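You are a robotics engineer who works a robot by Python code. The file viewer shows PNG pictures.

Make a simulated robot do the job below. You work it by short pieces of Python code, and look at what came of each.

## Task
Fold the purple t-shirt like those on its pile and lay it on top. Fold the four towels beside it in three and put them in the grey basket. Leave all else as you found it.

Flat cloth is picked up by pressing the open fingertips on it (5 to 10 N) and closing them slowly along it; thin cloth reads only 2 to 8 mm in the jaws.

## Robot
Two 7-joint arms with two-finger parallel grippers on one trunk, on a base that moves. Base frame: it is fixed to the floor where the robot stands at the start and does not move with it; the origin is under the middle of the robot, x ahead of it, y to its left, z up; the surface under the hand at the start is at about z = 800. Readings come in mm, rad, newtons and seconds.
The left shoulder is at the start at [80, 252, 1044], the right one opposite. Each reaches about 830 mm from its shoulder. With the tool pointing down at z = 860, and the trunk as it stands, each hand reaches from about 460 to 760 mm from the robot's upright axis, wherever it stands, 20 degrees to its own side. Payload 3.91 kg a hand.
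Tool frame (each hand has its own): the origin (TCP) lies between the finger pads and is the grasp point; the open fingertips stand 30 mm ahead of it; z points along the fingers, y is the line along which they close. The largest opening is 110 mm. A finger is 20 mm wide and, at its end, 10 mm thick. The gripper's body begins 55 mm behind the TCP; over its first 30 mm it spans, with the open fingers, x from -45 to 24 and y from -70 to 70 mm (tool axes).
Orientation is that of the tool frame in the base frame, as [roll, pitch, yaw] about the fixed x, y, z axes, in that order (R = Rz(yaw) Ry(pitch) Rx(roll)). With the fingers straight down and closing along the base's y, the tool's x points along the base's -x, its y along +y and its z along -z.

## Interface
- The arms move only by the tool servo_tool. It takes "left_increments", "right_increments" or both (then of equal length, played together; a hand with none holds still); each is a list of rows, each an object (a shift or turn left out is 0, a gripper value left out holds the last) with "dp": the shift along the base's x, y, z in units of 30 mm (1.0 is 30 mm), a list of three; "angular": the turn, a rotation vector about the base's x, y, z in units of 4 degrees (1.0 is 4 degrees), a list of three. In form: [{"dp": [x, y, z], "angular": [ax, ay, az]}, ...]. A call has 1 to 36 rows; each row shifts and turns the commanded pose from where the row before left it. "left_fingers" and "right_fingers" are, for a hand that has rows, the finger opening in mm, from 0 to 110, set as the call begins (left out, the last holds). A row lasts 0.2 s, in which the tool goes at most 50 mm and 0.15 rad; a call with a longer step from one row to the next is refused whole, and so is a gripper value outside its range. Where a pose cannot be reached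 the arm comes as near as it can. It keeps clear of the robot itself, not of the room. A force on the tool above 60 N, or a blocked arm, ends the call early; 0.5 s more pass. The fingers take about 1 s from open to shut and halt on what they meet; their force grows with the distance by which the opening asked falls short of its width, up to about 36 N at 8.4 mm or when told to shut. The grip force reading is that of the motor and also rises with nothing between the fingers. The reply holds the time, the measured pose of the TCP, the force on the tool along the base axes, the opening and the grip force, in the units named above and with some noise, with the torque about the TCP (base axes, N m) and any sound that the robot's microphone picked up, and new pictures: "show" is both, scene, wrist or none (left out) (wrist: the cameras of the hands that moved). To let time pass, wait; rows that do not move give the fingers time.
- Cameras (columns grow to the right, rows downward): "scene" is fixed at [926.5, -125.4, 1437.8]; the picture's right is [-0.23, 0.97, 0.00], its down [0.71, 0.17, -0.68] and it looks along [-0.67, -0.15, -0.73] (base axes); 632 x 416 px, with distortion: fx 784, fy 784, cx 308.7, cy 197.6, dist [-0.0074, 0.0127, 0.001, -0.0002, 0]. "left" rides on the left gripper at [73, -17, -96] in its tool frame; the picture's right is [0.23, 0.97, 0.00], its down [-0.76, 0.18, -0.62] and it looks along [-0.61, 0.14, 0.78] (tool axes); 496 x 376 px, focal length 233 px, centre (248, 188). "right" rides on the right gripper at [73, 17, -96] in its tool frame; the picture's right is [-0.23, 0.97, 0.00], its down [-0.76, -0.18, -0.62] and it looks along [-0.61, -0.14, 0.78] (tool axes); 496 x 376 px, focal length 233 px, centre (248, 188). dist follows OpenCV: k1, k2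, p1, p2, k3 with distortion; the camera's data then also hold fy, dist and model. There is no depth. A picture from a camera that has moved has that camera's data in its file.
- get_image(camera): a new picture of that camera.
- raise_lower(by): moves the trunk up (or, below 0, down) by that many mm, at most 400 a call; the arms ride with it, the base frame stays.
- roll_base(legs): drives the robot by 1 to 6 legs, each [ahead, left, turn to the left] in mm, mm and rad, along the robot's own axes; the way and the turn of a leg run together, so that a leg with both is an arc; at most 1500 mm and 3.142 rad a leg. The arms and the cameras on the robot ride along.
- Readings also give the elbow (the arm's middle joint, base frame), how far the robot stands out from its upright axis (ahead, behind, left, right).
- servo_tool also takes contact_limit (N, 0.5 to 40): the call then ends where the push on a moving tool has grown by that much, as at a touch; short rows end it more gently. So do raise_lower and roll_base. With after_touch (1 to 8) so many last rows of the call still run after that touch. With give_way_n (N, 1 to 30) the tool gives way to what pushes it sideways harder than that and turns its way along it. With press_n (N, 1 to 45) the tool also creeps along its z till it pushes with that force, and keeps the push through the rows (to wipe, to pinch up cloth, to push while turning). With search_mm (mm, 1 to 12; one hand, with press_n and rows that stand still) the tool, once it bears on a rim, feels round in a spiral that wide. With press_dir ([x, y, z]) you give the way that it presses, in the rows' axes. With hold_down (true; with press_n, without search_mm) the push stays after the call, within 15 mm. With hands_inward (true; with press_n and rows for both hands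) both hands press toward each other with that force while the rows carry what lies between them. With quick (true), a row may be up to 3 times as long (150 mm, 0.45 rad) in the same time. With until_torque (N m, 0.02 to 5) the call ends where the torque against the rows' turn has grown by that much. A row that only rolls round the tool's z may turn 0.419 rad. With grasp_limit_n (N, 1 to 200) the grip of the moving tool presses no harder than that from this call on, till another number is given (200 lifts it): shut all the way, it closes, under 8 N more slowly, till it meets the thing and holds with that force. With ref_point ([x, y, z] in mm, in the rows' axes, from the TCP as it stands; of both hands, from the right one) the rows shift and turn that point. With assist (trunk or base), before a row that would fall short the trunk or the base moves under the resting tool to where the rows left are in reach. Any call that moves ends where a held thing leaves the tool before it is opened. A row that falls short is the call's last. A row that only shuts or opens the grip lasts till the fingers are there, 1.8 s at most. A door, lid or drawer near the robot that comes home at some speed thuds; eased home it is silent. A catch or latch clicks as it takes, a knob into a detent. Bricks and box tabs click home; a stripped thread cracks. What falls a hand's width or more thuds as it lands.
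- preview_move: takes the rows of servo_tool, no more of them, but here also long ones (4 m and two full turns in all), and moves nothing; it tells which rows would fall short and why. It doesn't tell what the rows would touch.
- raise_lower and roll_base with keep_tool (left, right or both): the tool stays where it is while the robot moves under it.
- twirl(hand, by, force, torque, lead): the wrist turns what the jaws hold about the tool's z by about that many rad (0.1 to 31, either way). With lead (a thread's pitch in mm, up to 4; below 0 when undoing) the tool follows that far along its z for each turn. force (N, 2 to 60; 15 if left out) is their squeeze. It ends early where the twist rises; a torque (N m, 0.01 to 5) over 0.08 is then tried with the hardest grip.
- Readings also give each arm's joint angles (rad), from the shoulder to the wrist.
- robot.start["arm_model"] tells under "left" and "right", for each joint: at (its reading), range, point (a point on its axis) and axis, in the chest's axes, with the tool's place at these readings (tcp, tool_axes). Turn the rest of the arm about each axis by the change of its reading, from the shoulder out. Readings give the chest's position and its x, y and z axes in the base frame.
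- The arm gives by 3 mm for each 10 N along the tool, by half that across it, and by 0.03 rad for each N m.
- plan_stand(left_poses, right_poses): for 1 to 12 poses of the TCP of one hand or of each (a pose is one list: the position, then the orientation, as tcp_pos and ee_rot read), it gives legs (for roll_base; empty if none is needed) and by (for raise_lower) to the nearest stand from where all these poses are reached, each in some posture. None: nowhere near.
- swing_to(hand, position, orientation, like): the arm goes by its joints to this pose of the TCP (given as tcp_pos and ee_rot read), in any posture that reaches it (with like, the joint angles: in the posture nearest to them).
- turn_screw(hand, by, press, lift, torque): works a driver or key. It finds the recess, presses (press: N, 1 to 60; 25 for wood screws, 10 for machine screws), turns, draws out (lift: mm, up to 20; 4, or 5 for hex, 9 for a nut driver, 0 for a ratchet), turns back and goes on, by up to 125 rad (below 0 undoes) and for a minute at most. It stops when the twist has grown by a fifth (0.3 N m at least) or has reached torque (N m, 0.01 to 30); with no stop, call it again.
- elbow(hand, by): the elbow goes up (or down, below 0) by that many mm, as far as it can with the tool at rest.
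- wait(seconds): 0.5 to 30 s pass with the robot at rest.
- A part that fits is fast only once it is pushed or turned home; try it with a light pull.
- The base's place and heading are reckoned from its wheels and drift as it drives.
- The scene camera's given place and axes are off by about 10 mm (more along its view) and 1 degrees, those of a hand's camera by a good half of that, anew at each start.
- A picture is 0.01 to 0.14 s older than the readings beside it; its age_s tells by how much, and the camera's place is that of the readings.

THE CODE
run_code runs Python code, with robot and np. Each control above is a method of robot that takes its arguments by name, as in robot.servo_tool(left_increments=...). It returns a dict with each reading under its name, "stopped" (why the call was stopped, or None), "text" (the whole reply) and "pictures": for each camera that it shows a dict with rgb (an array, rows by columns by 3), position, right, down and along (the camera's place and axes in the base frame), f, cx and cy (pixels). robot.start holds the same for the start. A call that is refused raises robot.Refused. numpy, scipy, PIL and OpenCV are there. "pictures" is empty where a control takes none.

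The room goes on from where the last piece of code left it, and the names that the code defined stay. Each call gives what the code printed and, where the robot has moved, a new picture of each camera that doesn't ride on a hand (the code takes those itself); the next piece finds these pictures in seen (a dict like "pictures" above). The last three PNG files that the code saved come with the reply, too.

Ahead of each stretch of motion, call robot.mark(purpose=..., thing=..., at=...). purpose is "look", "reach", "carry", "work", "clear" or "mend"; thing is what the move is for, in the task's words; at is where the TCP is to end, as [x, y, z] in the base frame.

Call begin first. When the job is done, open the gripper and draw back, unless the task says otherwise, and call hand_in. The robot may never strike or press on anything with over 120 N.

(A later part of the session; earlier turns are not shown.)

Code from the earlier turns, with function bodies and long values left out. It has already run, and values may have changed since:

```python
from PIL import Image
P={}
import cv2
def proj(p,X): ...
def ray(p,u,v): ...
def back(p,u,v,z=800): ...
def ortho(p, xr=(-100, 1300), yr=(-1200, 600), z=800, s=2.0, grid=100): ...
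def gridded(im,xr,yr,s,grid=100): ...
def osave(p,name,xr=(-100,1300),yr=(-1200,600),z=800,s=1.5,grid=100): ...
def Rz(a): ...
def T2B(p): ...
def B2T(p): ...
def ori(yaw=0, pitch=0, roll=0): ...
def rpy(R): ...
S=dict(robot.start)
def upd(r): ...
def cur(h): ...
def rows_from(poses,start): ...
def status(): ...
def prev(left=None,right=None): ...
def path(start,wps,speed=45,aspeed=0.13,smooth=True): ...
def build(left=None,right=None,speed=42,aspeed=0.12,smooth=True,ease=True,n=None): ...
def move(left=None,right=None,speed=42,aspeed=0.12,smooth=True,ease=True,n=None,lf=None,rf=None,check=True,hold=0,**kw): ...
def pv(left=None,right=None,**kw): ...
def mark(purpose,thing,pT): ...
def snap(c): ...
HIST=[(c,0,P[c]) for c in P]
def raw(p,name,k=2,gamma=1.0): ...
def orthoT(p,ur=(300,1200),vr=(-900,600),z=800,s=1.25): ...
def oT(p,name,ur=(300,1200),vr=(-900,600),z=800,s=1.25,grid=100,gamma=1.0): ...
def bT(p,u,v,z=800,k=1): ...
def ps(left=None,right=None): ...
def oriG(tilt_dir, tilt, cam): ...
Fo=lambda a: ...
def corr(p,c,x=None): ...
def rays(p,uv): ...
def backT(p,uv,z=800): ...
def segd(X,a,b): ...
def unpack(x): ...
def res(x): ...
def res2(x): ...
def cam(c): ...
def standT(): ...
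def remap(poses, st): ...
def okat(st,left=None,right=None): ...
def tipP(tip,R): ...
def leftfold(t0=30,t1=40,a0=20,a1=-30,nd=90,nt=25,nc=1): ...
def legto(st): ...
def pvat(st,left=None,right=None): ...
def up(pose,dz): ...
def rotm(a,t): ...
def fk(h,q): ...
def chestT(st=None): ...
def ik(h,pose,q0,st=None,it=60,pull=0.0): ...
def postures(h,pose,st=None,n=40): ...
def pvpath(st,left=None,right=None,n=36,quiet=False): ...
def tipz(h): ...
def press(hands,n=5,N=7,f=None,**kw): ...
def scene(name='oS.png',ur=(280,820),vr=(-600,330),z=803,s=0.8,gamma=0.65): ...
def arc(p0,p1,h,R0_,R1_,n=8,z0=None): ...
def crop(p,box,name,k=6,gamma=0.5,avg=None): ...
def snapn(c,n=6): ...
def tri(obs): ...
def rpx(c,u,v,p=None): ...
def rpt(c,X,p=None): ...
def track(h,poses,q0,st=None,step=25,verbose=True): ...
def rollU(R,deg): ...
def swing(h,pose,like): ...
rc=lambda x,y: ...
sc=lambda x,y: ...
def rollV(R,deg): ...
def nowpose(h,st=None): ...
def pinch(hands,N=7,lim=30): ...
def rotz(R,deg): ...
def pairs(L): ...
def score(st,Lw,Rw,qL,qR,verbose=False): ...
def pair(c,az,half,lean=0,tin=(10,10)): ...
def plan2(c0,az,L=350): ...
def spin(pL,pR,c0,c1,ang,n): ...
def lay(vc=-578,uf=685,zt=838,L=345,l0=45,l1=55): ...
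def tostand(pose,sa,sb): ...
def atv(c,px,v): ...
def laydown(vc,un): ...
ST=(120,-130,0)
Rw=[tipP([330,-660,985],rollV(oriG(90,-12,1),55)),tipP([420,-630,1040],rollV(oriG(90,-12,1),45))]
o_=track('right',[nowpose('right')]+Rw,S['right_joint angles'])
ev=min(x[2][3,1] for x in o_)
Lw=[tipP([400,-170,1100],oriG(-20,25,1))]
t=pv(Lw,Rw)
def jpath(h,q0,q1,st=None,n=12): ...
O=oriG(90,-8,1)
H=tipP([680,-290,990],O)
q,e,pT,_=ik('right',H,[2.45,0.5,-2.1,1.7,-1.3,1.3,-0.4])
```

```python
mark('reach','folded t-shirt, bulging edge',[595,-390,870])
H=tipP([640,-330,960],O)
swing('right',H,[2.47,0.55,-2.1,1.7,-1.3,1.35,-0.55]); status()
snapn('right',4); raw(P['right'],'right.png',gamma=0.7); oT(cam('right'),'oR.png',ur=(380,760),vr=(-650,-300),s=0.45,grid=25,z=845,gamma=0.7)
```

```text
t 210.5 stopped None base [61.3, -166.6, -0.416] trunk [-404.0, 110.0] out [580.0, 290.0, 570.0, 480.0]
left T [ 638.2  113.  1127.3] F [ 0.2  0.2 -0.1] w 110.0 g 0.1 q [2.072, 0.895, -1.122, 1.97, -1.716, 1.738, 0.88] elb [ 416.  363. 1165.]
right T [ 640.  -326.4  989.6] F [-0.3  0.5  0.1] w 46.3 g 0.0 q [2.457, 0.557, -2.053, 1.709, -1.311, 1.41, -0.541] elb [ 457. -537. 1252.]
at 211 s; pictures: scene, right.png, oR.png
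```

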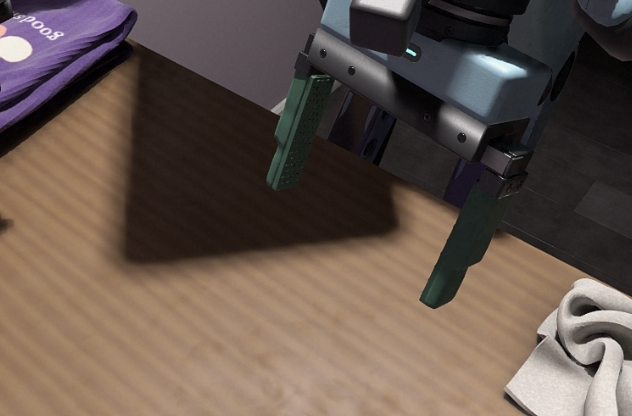

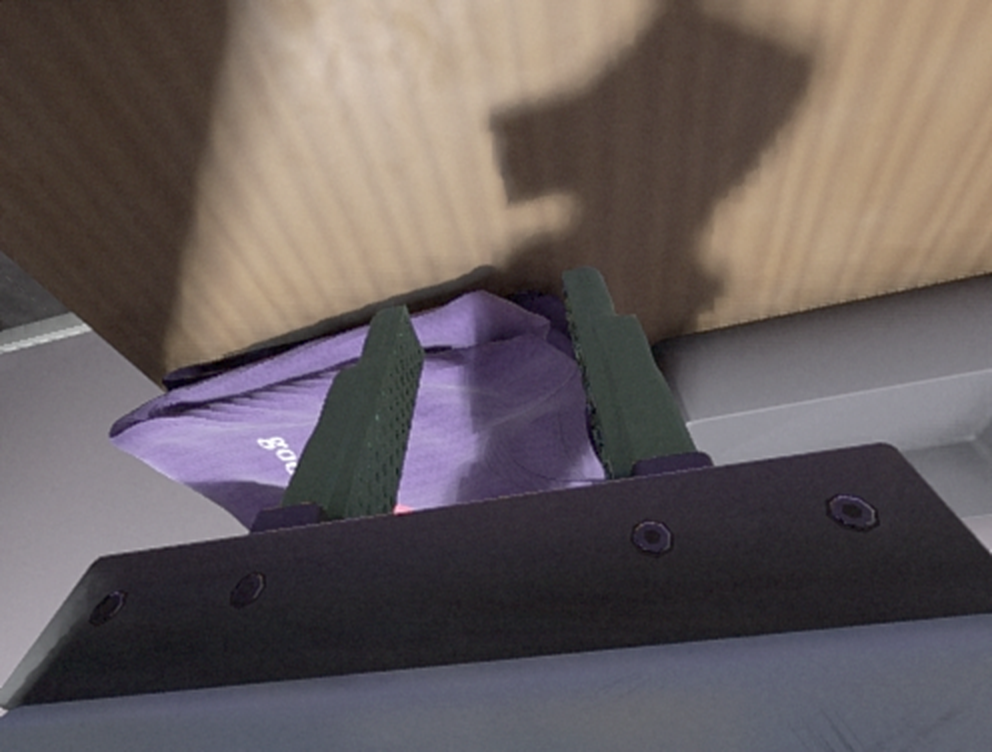

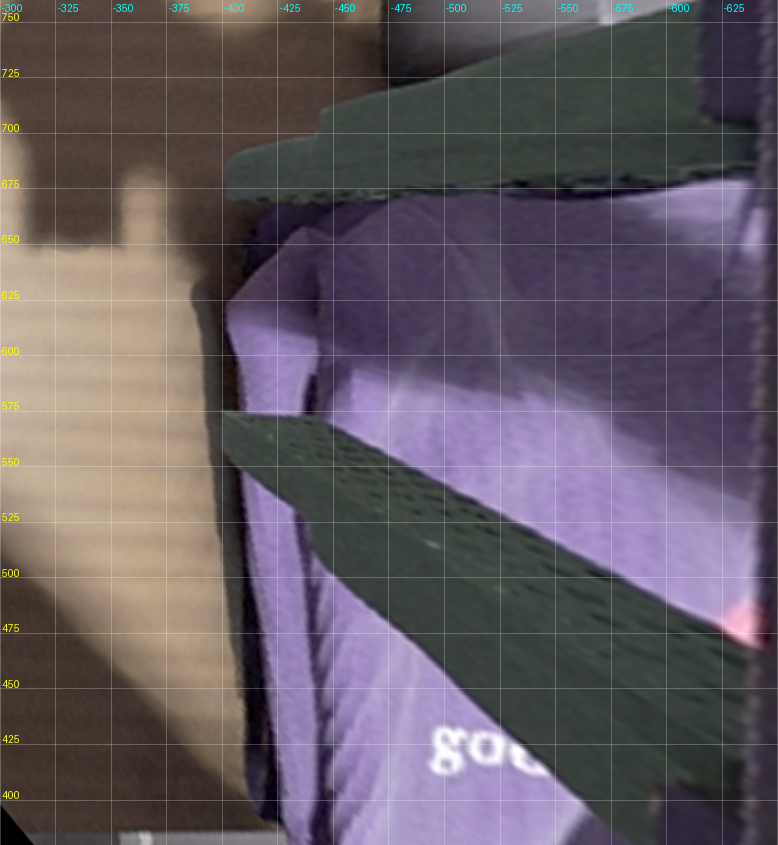

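```python
O=oriG(90,-10,1)
mark('work','folded t-shirt, tuck the edge in',[590,-428,870])
move(right=[tipP([598,-365,870],O),tipP([592,-385,820],O),tipP([592,-410,824],O),tipP([592,-438,843],O)],speed=24,rf=40); status()
snapn('right',3); raw(P['right'],'right.png',gamma=0.7)
mark('clear','folded t-shirt',[600,-330,1030])
move(right=[tipP([592,-400,850],O),tipP([585,-380,1020],oriG(90,5,1))])
snapn('right',4); raw(P['right'],'right2.png',gamma=0.7); oT(cam('right'),'oR.png',ur=(300,760),vr=(-800,-330),s=0.55,grid=50,z=855,gamma=0.7)
```

```text
t 213.1 stopped None base [61.3, -166.6, -0.416] trunk [-404.0, 110.0] out [560.0, 290.0, 570.0, 570.0]
left T [ 638.2  113.2 1127.3] F [ 0.2 -0.  -0.2] w 110.0 g 0.1 q [2.077, 0.894, -1.119, 1.969, -1.714, 1.742, 0.88] elb [ 416.  363. 1164.]
right T [ 591.6 -431.6  872.7] F [-0.3  0.7  0.2] w 40.5 g 0.1 q [2.307, 0.846, -2.182, 1.916, -1.623, 1.283, -0.546] elb [ 415. -617. 1188.]
at 215 s; pictures: scene, right.png, right2.png, oR.png
```

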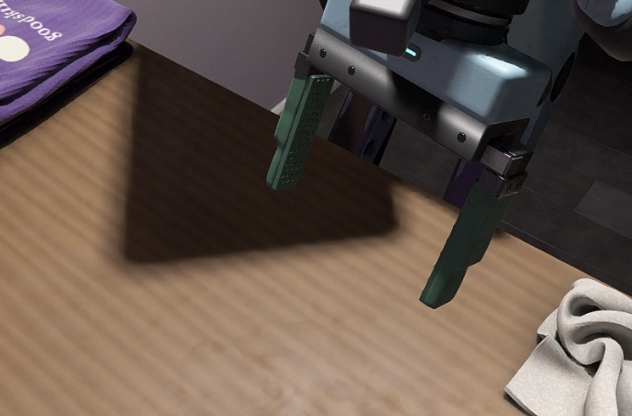

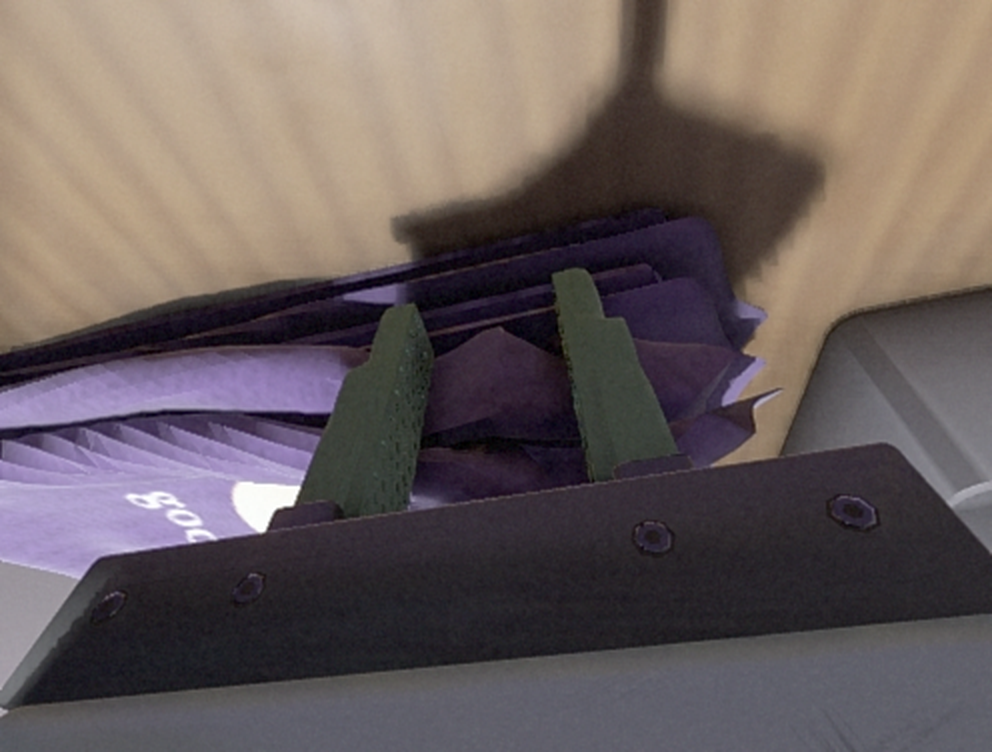

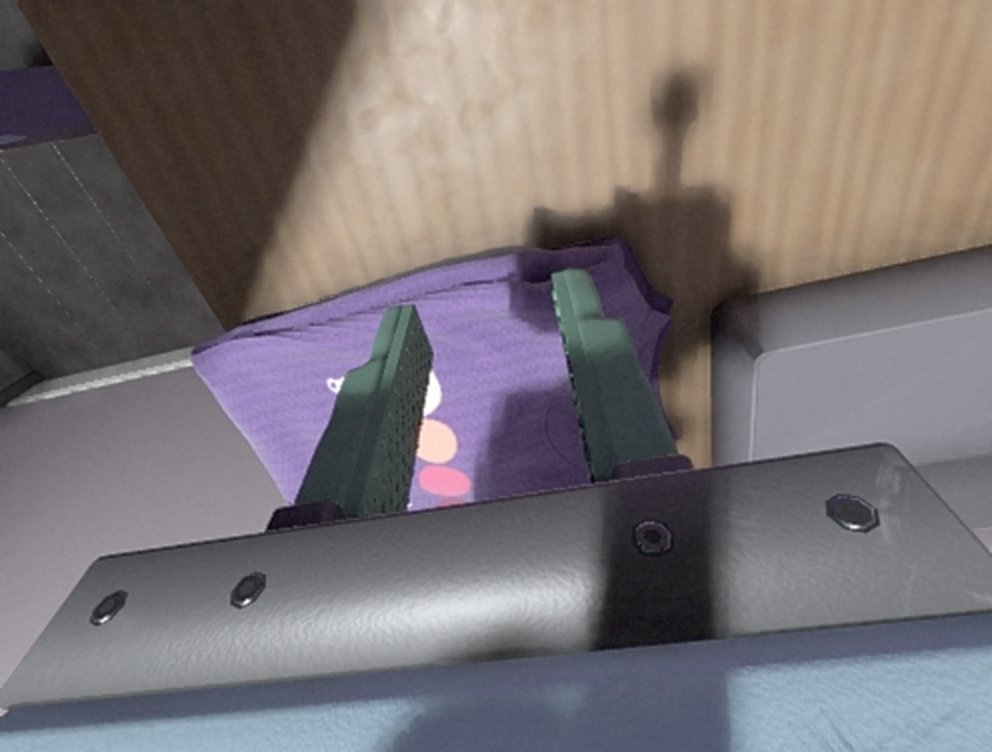

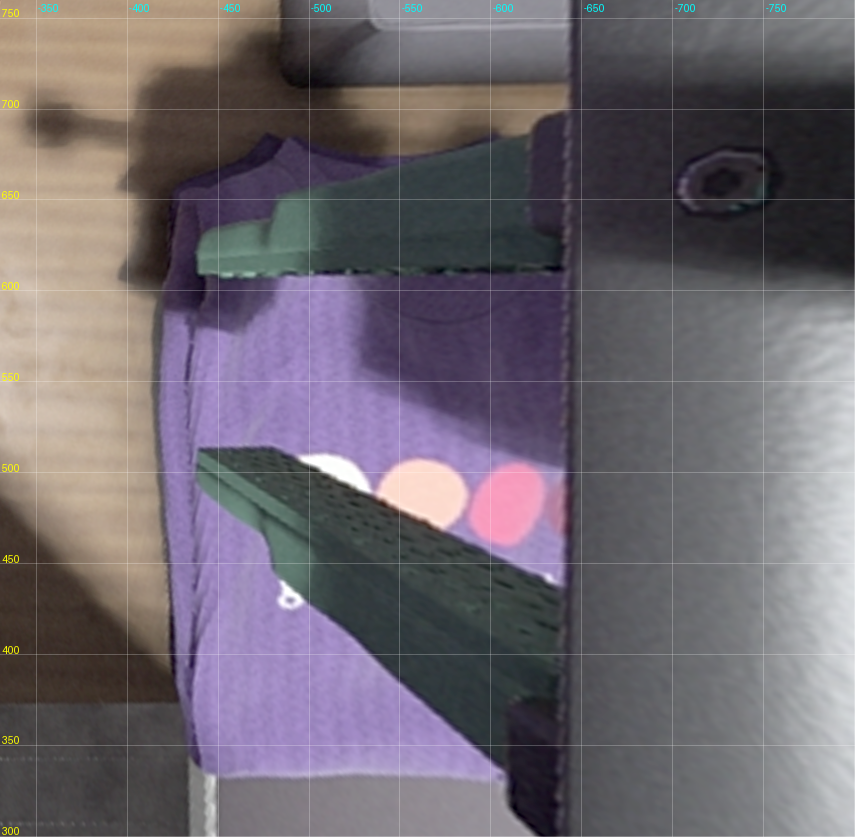

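```python
Lw=[tipP([475,265,1000],ori(185,0))]; Rw=[tipP([620,-330,1080],ori(-100,0))]
t=pv(Lw,Rw)
if 'short' not in t:
    mark('reach','white towel',[490,200,840])
    move(Lw,Rw,rf=110); status()
    snapn('left',4); snapn('scene',4); raw(P['left'],'left.png',gamma=0.8); oT(cam('left'),'oL.png',ur=(300,620),vr=(120,460),s=0.35,grid=25,z=815,gamma=0.8)
    crop(P['scene'],(490,266,632,416),'c1.png',k=6,gamma=0.7)
```

```text
7 every row is in reach
t 217.2 stopped None base [61.3, -166.6, -0.416] trunk [-404.0, 110.0] out [570.0, 290.0, 650.0, 510.0]
left T [ 474.2  265.  1029.8] F [ 0.4 -0.1  0. ] w 110.0 g 0.1 q [1.847, 1.499, -1.105, 2.246, -1.398, 1.799, 0.857] elb [ 240.  451. 1145.]
right T [ 620.  -330.2 1109.6] F [-0.4  0.2  0.1] w 109.8 g 0.0 q [2.613, 0.661, -1.895, 1.7, -1.119, 1.566, -0.44] elb [ 420. -565. 1287.]
at 217 s; pictures: scene, left.png, oL.png, c1.png
```

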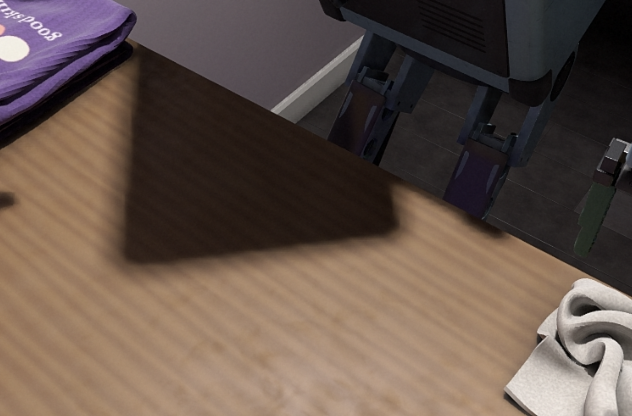

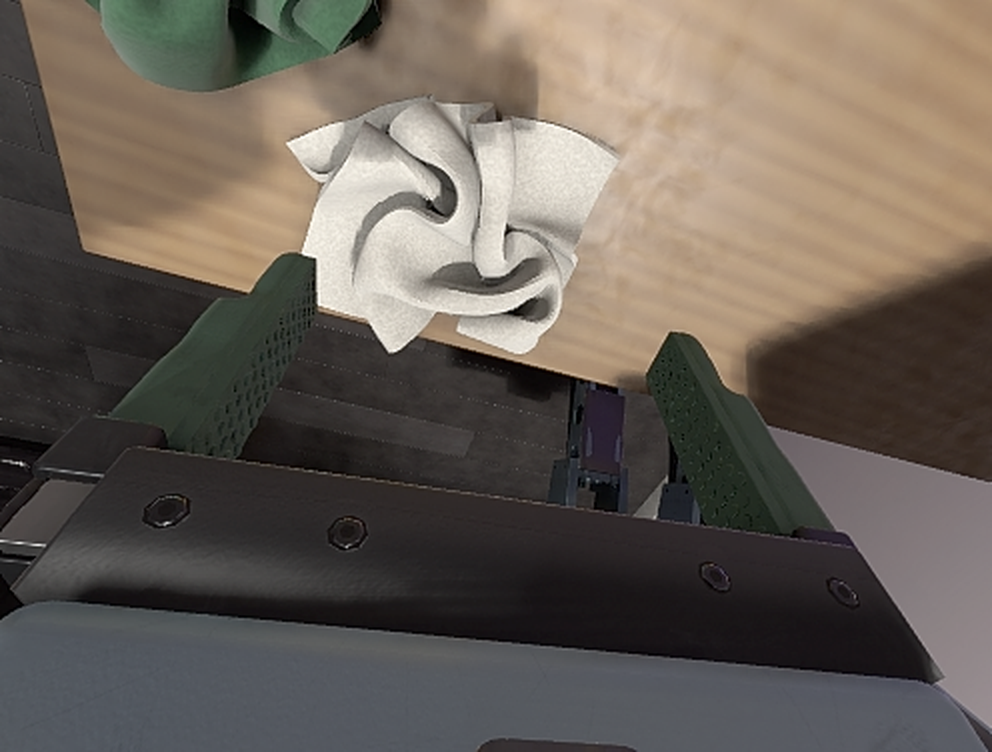

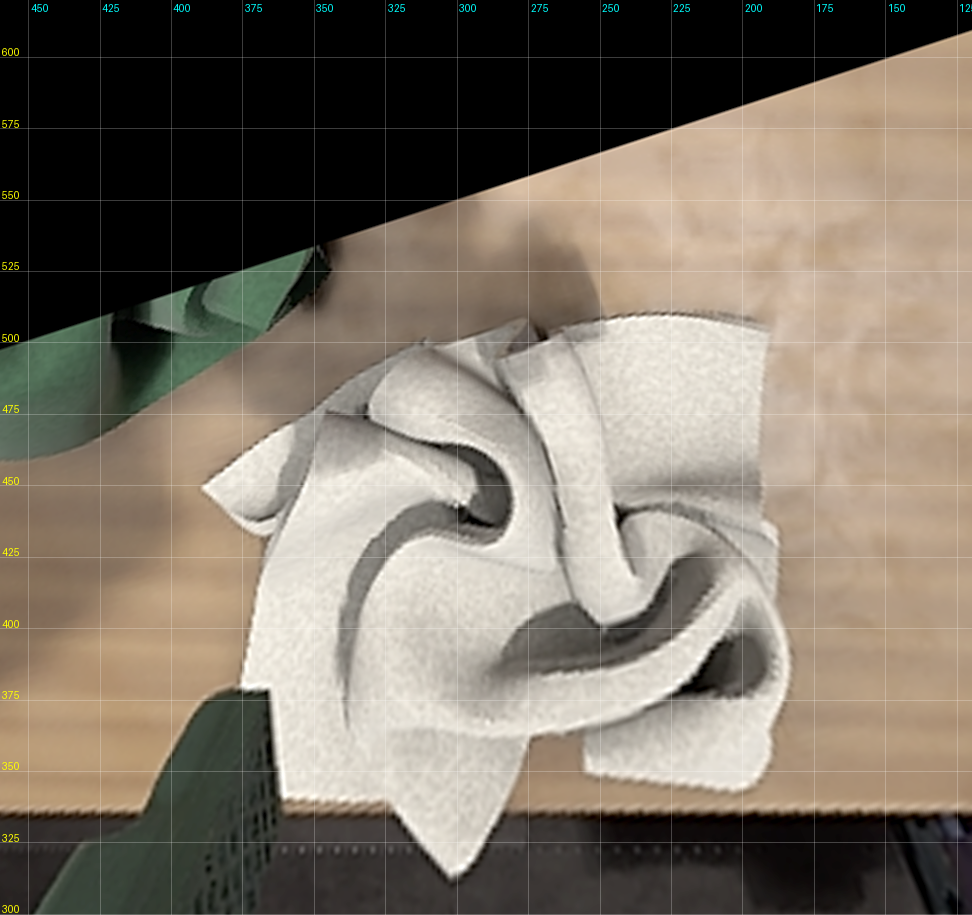

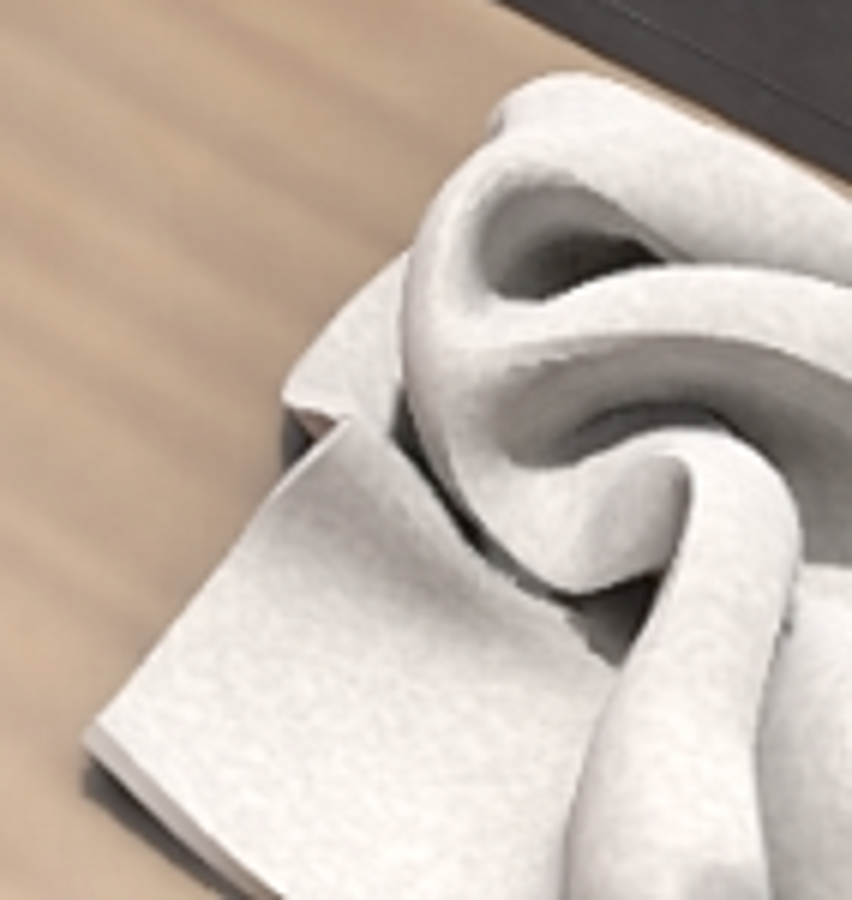

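```python
print([(i,c,t) for i,(c,t,p) in enumerate(HIST)][:14])
L0=corr(HIST[1][2],'left'); L1=corr([p for c,t,p in HIST if c=='left' and abs(t-2.1)<.01][0],'left')
def cropT(p,X,name=None,r=45,k=7,gamma=0.8):
    u,v,_=proj(p,T2B(X)); u,v=int(u),int(v); a=cv2.copyMakeBorder(p['rgb'],r,r,r,r,cv2.BORDER_CONSTANT)[v:v+2*r,u:u+2*r]
    return cv2.resize((255*(a/255.)**gamma).astype('uint8'),None,fx=k,fy=k,interpolation=cv2.INTER_CUBIC),(u-r,v-r)
ims=[cropT(p,[449,370,815],r=30,k=7) for p in(L0,L1,cam('left'))]
Image.fromarray(np.hstack([i[0] for i in ims])).save('c1.png'); print([i[1] for i in ims])
print('A',tri([rpx('left',310,77.5),rpx('left',246,161.5,L0),rpx('left',206,46,L1)]))
print('B',tri([rpx('left',143,71.5),rpx('left',323.5,42,L1)]))
```

```text
[(0, 'scene', 0), (1, 'left', 0), (2, 'right', 0), (3, 'left', 2.1), (4, 'right', 2.1), (5, 'scene', 2.1), (6, 'left', 3.9), (7, 'right', 3.9), (8, 'scene', 3.9), (9, 'left', 7.0), (10, 'right', 7.0), (11, 'scene', 7.0), (12, 'left', 21.6), (13, 'right', 21.6)]
[(318, 163), (284, 9), (128, 46)]
A (array([504.4, 189.1, 810.5]), [1.3, 1.1, 1.7])
B (array([448.8, 388.9, 813.3]), [0.6, 0.6])
at 217 s; pictures: c1.png
```

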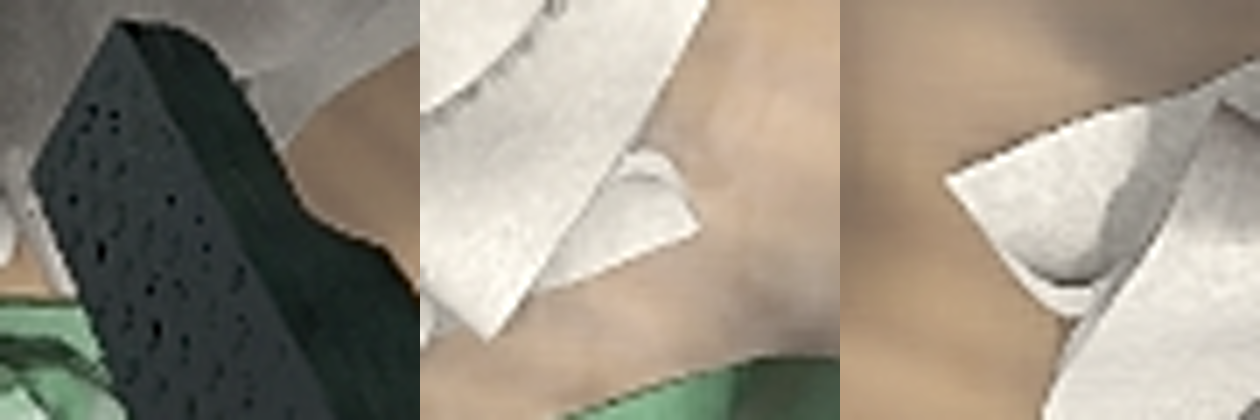

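```python
import inspect
status()
```

```text
t 217.2 stopped None base [61.3, -166.6, -0.416] trunk [-404.0, 110.0] out [570.0, 290.0, 650.0, 510.0]
left T [ 474.2  265.  1029.8] F [ 0.4 -0.1  0. ] w 110.0 g 0.1 q [1.847, 1.499, -1.105, 2.246, -1.398, 1.799, 0.857] elb [ 240.  451. 1145.]
right T [ 620.  -330.2 1109.6] F [-0.4  0.2  0.1] w 109.8 g 0.0 q [2.613, 0.661, -1.895, 1.7, -1.119, 1.566, -0.44] elb [ 420. -565. 1287.]
at 217 s; pictures: none, as the robot has not moved
```

```python
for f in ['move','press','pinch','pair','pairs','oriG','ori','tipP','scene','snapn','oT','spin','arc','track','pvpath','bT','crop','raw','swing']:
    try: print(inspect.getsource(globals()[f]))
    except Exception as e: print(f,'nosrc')
ps_=snapn('scene',6); pl=snapn('left',6)
print(type(ps_))
raw(P['scene'],'s.png',2,0.8); raw(P['left'],'l.png',2,0.9)
```

```text
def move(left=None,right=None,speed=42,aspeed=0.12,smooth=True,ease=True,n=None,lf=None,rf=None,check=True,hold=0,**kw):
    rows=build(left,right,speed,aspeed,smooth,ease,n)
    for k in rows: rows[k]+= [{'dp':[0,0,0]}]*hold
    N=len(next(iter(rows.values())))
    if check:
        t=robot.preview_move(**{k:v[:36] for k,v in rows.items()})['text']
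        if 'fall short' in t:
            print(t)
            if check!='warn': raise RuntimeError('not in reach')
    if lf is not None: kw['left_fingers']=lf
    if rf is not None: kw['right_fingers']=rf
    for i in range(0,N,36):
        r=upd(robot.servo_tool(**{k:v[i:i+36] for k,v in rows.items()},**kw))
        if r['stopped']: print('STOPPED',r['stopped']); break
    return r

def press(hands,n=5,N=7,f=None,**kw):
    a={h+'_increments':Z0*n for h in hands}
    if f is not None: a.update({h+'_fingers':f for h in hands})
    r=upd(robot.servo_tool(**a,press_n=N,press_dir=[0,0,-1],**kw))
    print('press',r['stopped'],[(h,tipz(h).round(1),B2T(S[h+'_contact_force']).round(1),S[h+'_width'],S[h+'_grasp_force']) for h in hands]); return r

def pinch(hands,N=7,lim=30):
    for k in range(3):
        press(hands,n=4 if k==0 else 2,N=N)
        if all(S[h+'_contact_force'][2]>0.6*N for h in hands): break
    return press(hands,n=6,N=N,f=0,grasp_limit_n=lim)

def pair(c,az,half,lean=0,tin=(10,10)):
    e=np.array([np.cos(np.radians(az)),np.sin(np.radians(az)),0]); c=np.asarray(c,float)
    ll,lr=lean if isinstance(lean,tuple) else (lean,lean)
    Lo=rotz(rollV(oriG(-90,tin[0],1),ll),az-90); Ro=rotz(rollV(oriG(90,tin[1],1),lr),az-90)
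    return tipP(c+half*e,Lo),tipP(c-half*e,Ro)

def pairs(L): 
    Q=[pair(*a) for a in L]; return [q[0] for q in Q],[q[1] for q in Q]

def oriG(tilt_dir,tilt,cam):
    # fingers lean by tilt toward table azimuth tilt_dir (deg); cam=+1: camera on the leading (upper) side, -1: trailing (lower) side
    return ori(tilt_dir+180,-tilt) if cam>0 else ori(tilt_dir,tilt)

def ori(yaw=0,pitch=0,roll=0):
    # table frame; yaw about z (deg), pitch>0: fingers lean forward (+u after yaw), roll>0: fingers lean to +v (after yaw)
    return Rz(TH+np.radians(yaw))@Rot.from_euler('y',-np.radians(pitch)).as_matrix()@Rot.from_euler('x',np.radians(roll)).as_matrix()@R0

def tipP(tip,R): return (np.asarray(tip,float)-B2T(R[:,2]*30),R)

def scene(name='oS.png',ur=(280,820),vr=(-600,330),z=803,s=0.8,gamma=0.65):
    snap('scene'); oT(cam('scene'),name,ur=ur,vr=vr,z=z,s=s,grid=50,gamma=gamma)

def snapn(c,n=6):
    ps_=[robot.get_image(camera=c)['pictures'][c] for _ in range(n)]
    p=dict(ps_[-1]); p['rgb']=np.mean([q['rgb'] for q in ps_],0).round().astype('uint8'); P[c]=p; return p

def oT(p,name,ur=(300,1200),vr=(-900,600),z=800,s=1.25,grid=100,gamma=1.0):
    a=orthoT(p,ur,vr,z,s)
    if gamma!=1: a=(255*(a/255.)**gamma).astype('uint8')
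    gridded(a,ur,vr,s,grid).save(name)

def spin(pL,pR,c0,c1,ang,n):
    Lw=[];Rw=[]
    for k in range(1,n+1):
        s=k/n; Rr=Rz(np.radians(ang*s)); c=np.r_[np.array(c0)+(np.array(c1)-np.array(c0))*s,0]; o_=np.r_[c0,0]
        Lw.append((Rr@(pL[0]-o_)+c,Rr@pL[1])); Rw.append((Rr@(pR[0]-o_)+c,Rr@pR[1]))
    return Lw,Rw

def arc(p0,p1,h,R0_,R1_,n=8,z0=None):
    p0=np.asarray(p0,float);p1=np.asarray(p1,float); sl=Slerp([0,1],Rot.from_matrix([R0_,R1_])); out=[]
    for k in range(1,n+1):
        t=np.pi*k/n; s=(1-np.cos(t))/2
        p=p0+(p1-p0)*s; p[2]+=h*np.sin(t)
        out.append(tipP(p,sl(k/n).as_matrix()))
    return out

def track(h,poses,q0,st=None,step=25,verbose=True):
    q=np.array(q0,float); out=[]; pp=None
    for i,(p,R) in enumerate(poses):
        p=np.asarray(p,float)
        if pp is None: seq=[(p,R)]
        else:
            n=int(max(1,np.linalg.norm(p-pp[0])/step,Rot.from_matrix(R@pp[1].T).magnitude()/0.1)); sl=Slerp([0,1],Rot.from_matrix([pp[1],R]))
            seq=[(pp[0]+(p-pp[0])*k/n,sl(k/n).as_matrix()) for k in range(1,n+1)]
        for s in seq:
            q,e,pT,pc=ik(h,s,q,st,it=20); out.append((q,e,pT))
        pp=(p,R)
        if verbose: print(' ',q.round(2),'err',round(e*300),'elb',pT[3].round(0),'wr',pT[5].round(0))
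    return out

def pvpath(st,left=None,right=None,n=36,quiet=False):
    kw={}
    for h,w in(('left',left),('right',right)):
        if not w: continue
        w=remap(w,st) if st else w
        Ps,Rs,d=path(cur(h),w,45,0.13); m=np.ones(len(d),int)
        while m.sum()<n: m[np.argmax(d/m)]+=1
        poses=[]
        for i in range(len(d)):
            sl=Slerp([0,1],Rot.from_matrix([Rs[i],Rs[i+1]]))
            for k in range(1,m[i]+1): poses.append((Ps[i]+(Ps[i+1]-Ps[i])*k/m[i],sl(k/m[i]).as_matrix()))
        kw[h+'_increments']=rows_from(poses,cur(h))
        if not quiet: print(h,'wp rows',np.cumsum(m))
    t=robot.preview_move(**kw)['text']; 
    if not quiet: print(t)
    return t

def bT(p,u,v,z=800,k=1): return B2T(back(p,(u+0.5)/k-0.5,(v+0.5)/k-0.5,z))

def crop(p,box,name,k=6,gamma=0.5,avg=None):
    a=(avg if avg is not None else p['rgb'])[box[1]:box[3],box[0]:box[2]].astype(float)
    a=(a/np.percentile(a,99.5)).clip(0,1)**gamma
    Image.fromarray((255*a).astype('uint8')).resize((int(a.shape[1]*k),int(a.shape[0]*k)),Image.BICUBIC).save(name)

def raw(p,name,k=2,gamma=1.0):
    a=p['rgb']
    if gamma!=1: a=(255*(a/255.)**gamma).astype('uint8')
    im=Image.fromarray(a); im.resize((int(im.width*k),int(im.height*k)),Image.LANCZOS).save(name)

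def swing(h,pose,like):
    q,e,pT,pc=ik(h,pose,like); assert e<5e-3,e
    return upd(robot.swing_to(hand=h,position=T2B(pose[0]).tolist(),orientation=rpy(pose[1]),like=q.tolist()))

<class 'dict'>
at 217 s; pictures: s.png, l.png
```

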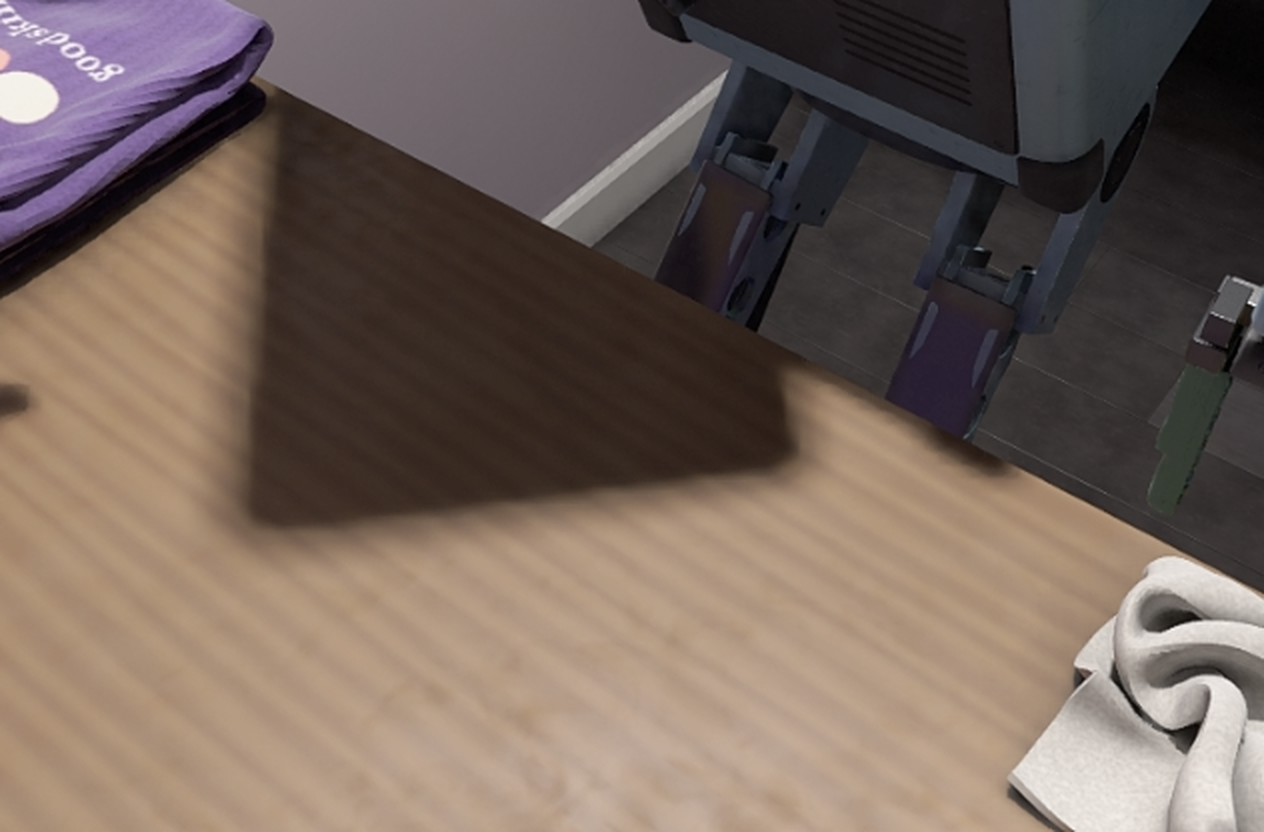

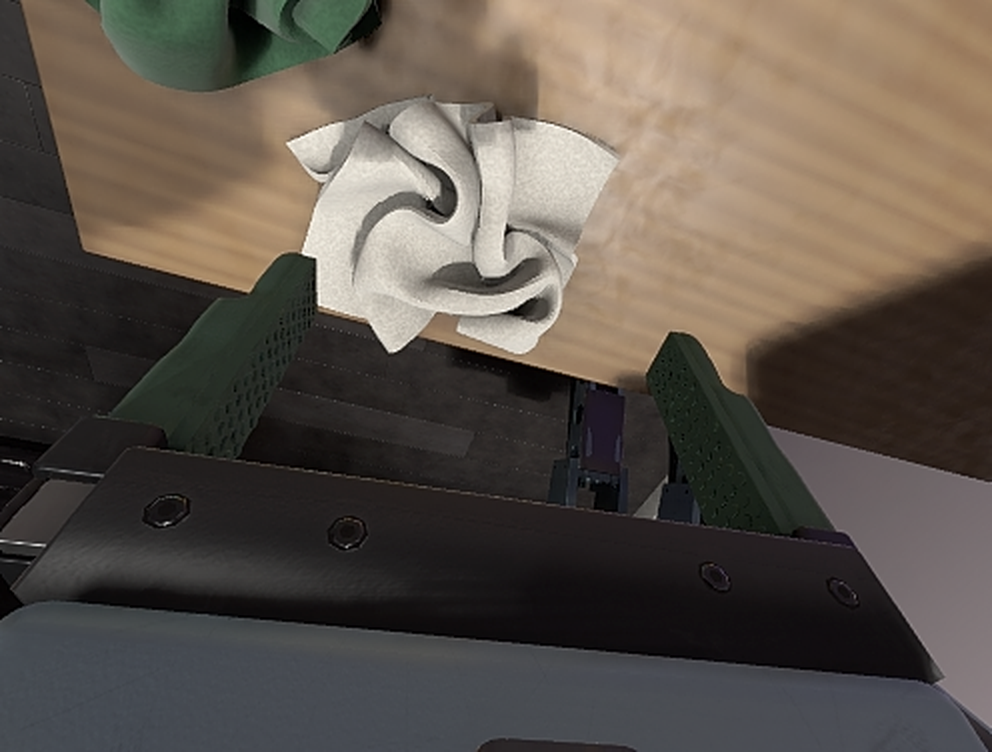

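```python
pl=snapn('left',10)
crop(pl,(130,35,325,190),'l.png',k=7,gamma=1.8)
crop(snapn('scene',8),(490,260,632,416),'s.png',k=7,gamma=1.6)
oT(cam('left'),'o.png',ur=(280,560),vr=(140,440),z=812,s=0.28,grid=50,gamma=1.6)
```

```text
at 217 s; pictures: l.png, s.png, o.png
```

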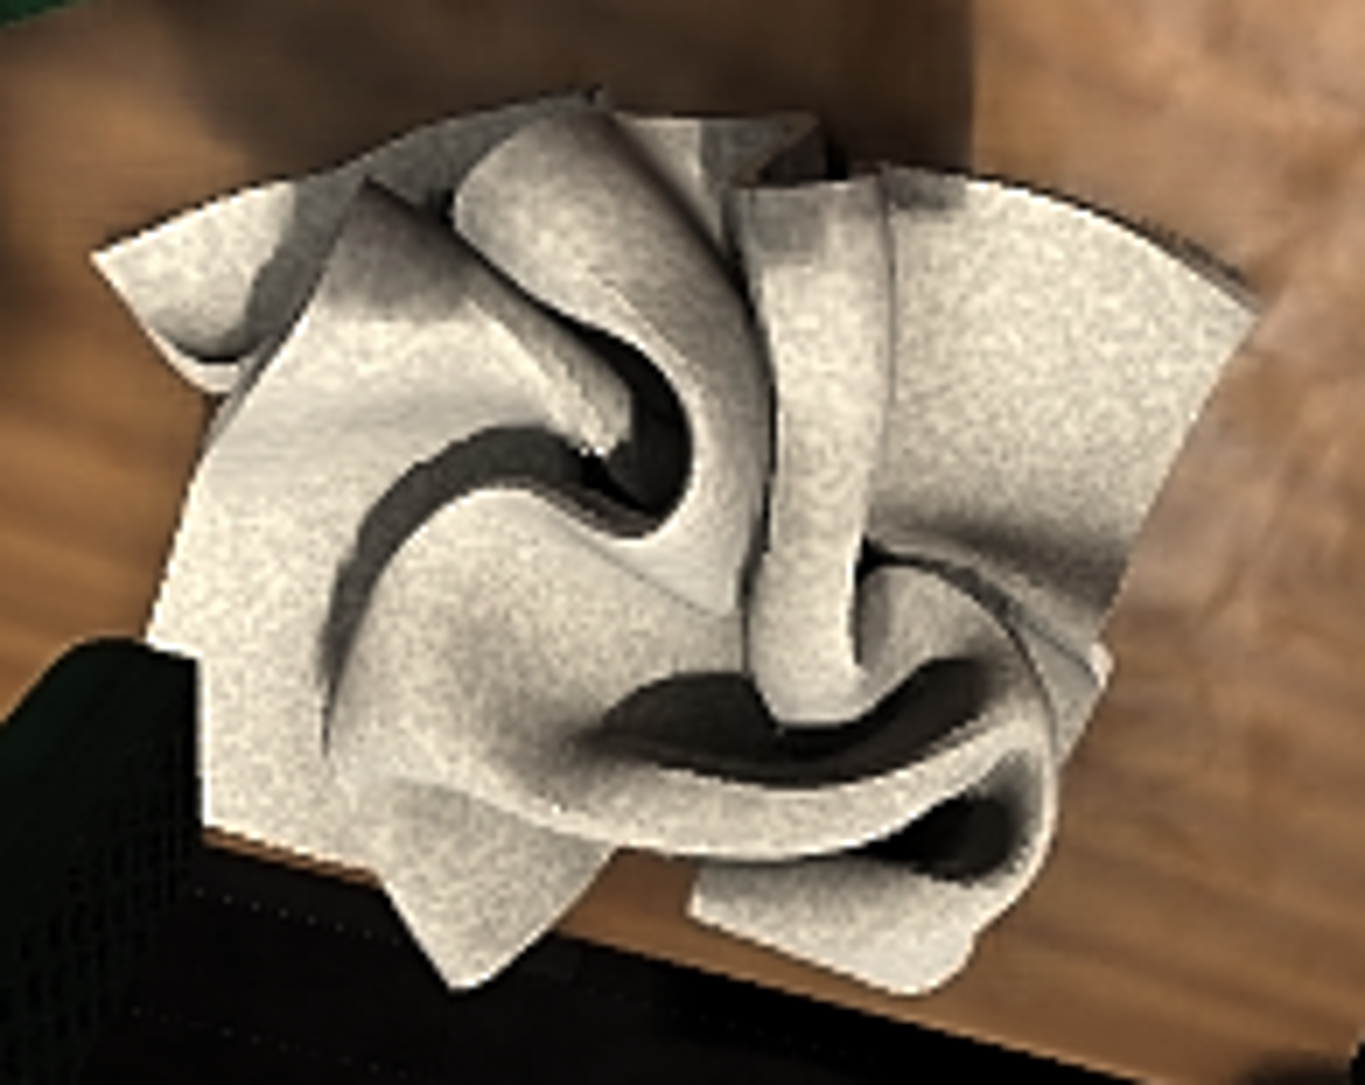

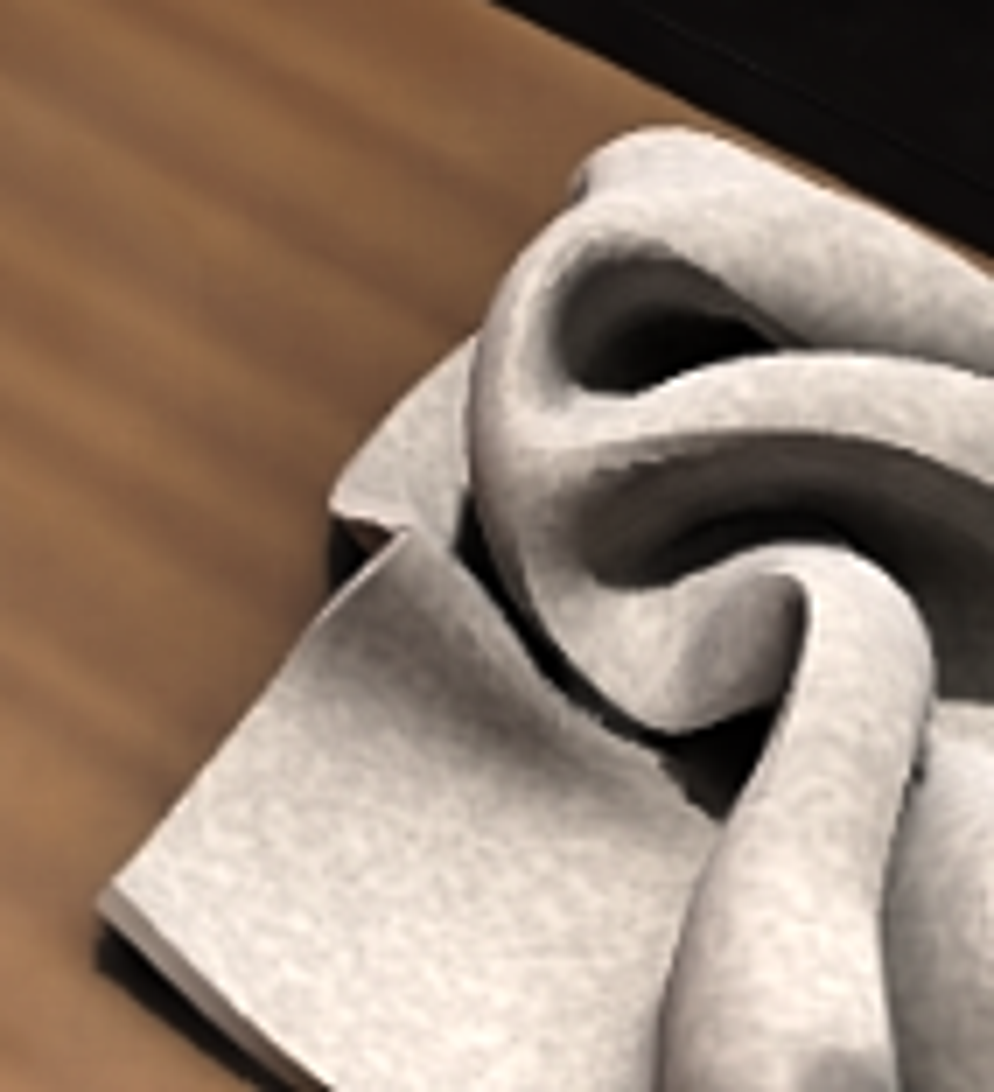

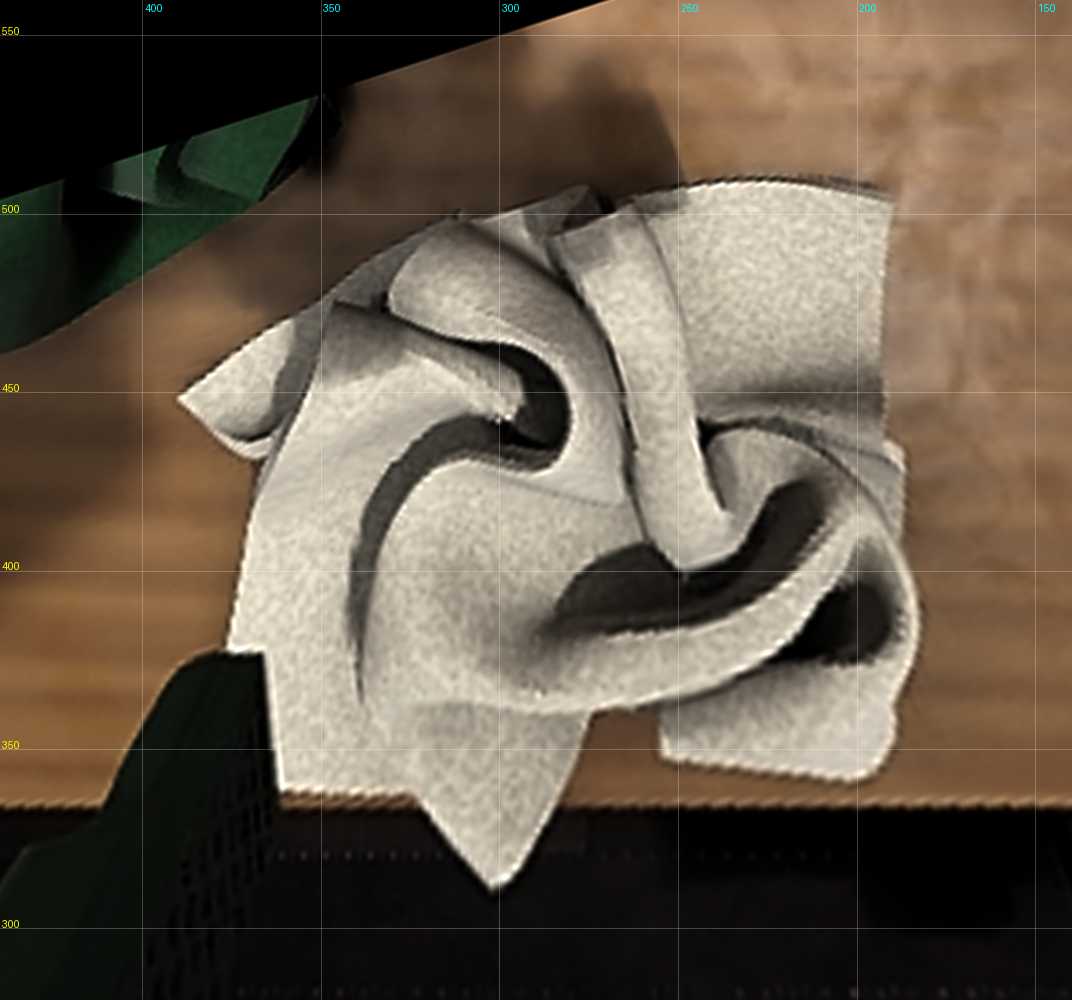

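```python
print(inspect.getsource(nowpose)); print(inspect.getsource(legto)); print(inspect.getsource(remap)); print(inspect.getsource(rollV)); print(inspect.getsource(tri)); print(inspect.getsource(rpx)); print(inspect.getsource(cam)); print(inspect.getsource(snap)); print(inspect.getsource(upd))
print([k for k in S.keys()])
P['left_w0']=dict(P['left']); CW0=cam('left')
st=(95,130,0)
pA=tipP((478,210,812),oriG(90,15,1)); pB=tipP((455,375,812),oriG(-56,15,1))
track('right',[nowpose('right',st),up(pA,90),pA],S['right_joints'] if 'right_joints' in S else None,st)
track('left',[nowpose('left',st),up(pB,90),pB],S['left_joints'],st)
pvpath(st,[up(pB,90),pB],[up(pA,90),pA])
```

```text
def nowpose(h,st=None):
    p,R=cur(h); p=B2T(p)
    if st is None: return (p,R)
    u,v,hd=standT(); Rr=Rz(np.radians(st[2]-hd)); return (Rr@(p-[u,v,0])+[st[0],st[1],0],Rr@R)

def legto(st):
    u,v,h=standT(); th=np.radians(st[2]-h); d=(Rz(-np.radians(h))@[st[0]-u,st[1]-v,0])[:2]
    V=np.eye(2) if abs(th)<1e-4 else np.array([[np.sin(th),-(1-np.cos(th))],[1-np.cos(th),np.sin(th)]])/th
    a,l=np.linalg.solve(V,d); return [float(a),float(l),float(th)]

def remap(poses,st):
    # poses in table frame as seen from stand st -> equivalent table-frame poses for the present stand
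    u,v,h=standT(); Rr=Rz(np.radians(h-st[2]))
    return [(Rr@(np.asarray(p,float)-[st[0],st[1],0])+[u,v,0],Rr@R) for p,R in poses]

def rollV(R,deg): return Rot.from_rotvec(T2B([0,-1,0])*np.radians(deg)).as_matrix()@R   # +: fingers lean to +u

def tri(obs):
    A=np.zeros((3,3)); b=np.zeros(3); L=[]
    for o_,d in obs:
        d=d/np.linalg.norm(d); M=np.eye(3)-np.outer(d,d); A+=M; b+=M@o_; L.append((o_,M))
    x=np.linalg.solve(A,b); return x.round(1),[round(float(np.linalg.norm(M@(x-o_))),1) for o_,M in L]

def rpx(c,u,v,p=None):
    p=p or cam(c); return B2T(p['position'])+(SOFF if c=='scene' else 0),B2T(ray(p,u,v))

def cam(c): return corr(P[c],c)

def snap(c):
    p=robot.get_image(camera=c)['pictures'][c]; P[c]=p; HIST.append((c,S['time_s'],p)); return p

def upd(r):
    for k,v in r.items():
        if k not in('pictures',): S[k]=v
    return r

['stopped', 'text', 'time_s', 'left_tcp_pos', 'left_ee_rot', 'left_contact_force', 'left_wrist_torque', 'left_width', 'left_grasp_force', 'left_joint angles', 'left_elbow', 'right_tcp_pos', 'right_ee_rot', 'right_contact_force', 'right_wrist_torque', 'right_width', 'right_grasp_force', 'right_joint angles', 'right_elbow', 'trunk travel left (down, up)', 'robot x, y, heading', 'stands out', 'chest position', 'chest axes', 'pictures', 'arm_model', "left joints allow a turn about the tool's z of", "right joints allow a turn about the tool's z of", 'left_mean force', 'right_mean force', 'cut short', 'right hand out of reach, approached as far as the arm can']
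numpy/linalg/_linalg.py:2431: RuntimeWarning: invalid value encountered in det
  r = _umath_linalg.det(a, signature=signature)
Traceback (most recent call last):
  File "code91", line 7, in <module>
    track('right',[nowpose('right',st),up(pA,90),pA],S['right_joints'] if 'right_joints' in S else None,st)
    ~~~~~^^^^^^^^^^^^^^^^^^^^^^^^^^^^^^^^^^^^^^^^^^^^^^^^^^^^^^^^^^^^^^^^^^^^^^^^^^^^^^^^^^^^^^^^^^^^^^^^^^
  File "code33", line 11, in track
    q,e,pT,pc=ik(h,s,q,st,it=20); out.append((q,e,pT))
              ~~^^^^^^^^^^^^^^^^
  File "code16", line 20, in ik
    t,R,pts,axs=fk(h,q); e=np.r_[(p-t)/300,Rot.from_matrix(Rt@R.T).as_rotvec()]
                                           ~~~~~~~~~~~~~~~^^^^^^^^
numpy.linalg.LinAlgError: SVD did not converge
at 217 s; pictures: none, as the robot has not moved
```

```python
def Q(h): return np.array(S[h+'_joint angles'])
track('right',[nowpose('right',st),up(pA,90),pA],Q('right'),st)
track('left',[nowpose('left',st),up(pB,90),pB],Q('left'),st)
pvpath(st,[up(pB,90),pB],[up(pA,90),pA]);
```

```text
[ 2.61  0.66 -1.9   1.7  -1.12  1.57 -0.44] err 0 elb [ 396. -306. 1287.] wr [ 594.  -69. 1300.]
  [ 2.3   0.12 -1.92  1.88 -1.43  0.94  0.13] err 0 elb [ 480. -136. 1222.] wr [ 478.  153. 1114.]
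  [ 2.16  0.06 -2.06  1.82 -1.61  0.82  0.18] err 0 elb [ 489. -119. 1170.] wr [ 478.  153. 1024.]
  [ 1.85  1.5  -1.11  2.24 -1.4   1.8   0.85] err 0 elb [ 209.  710. 1146.] wr [ 445.  526. 1220.]
  [ 1.64  1.28 -1.26  2.46 -1.73  1.36  0.18] err 0 elb [ 273.  691. 1104.] wr [ 423.  422. 1115.]
  [ 1.46  1.25 -1.4   2.38 -2.01  1.19  0.18] err 0 elb [ 272.  687. 1074.] wr [ 423.  422. 1025.]
left wp rows [29 36]
right wp rows [28 36]
every row is in reach
at 217 s; pictures: scene
```

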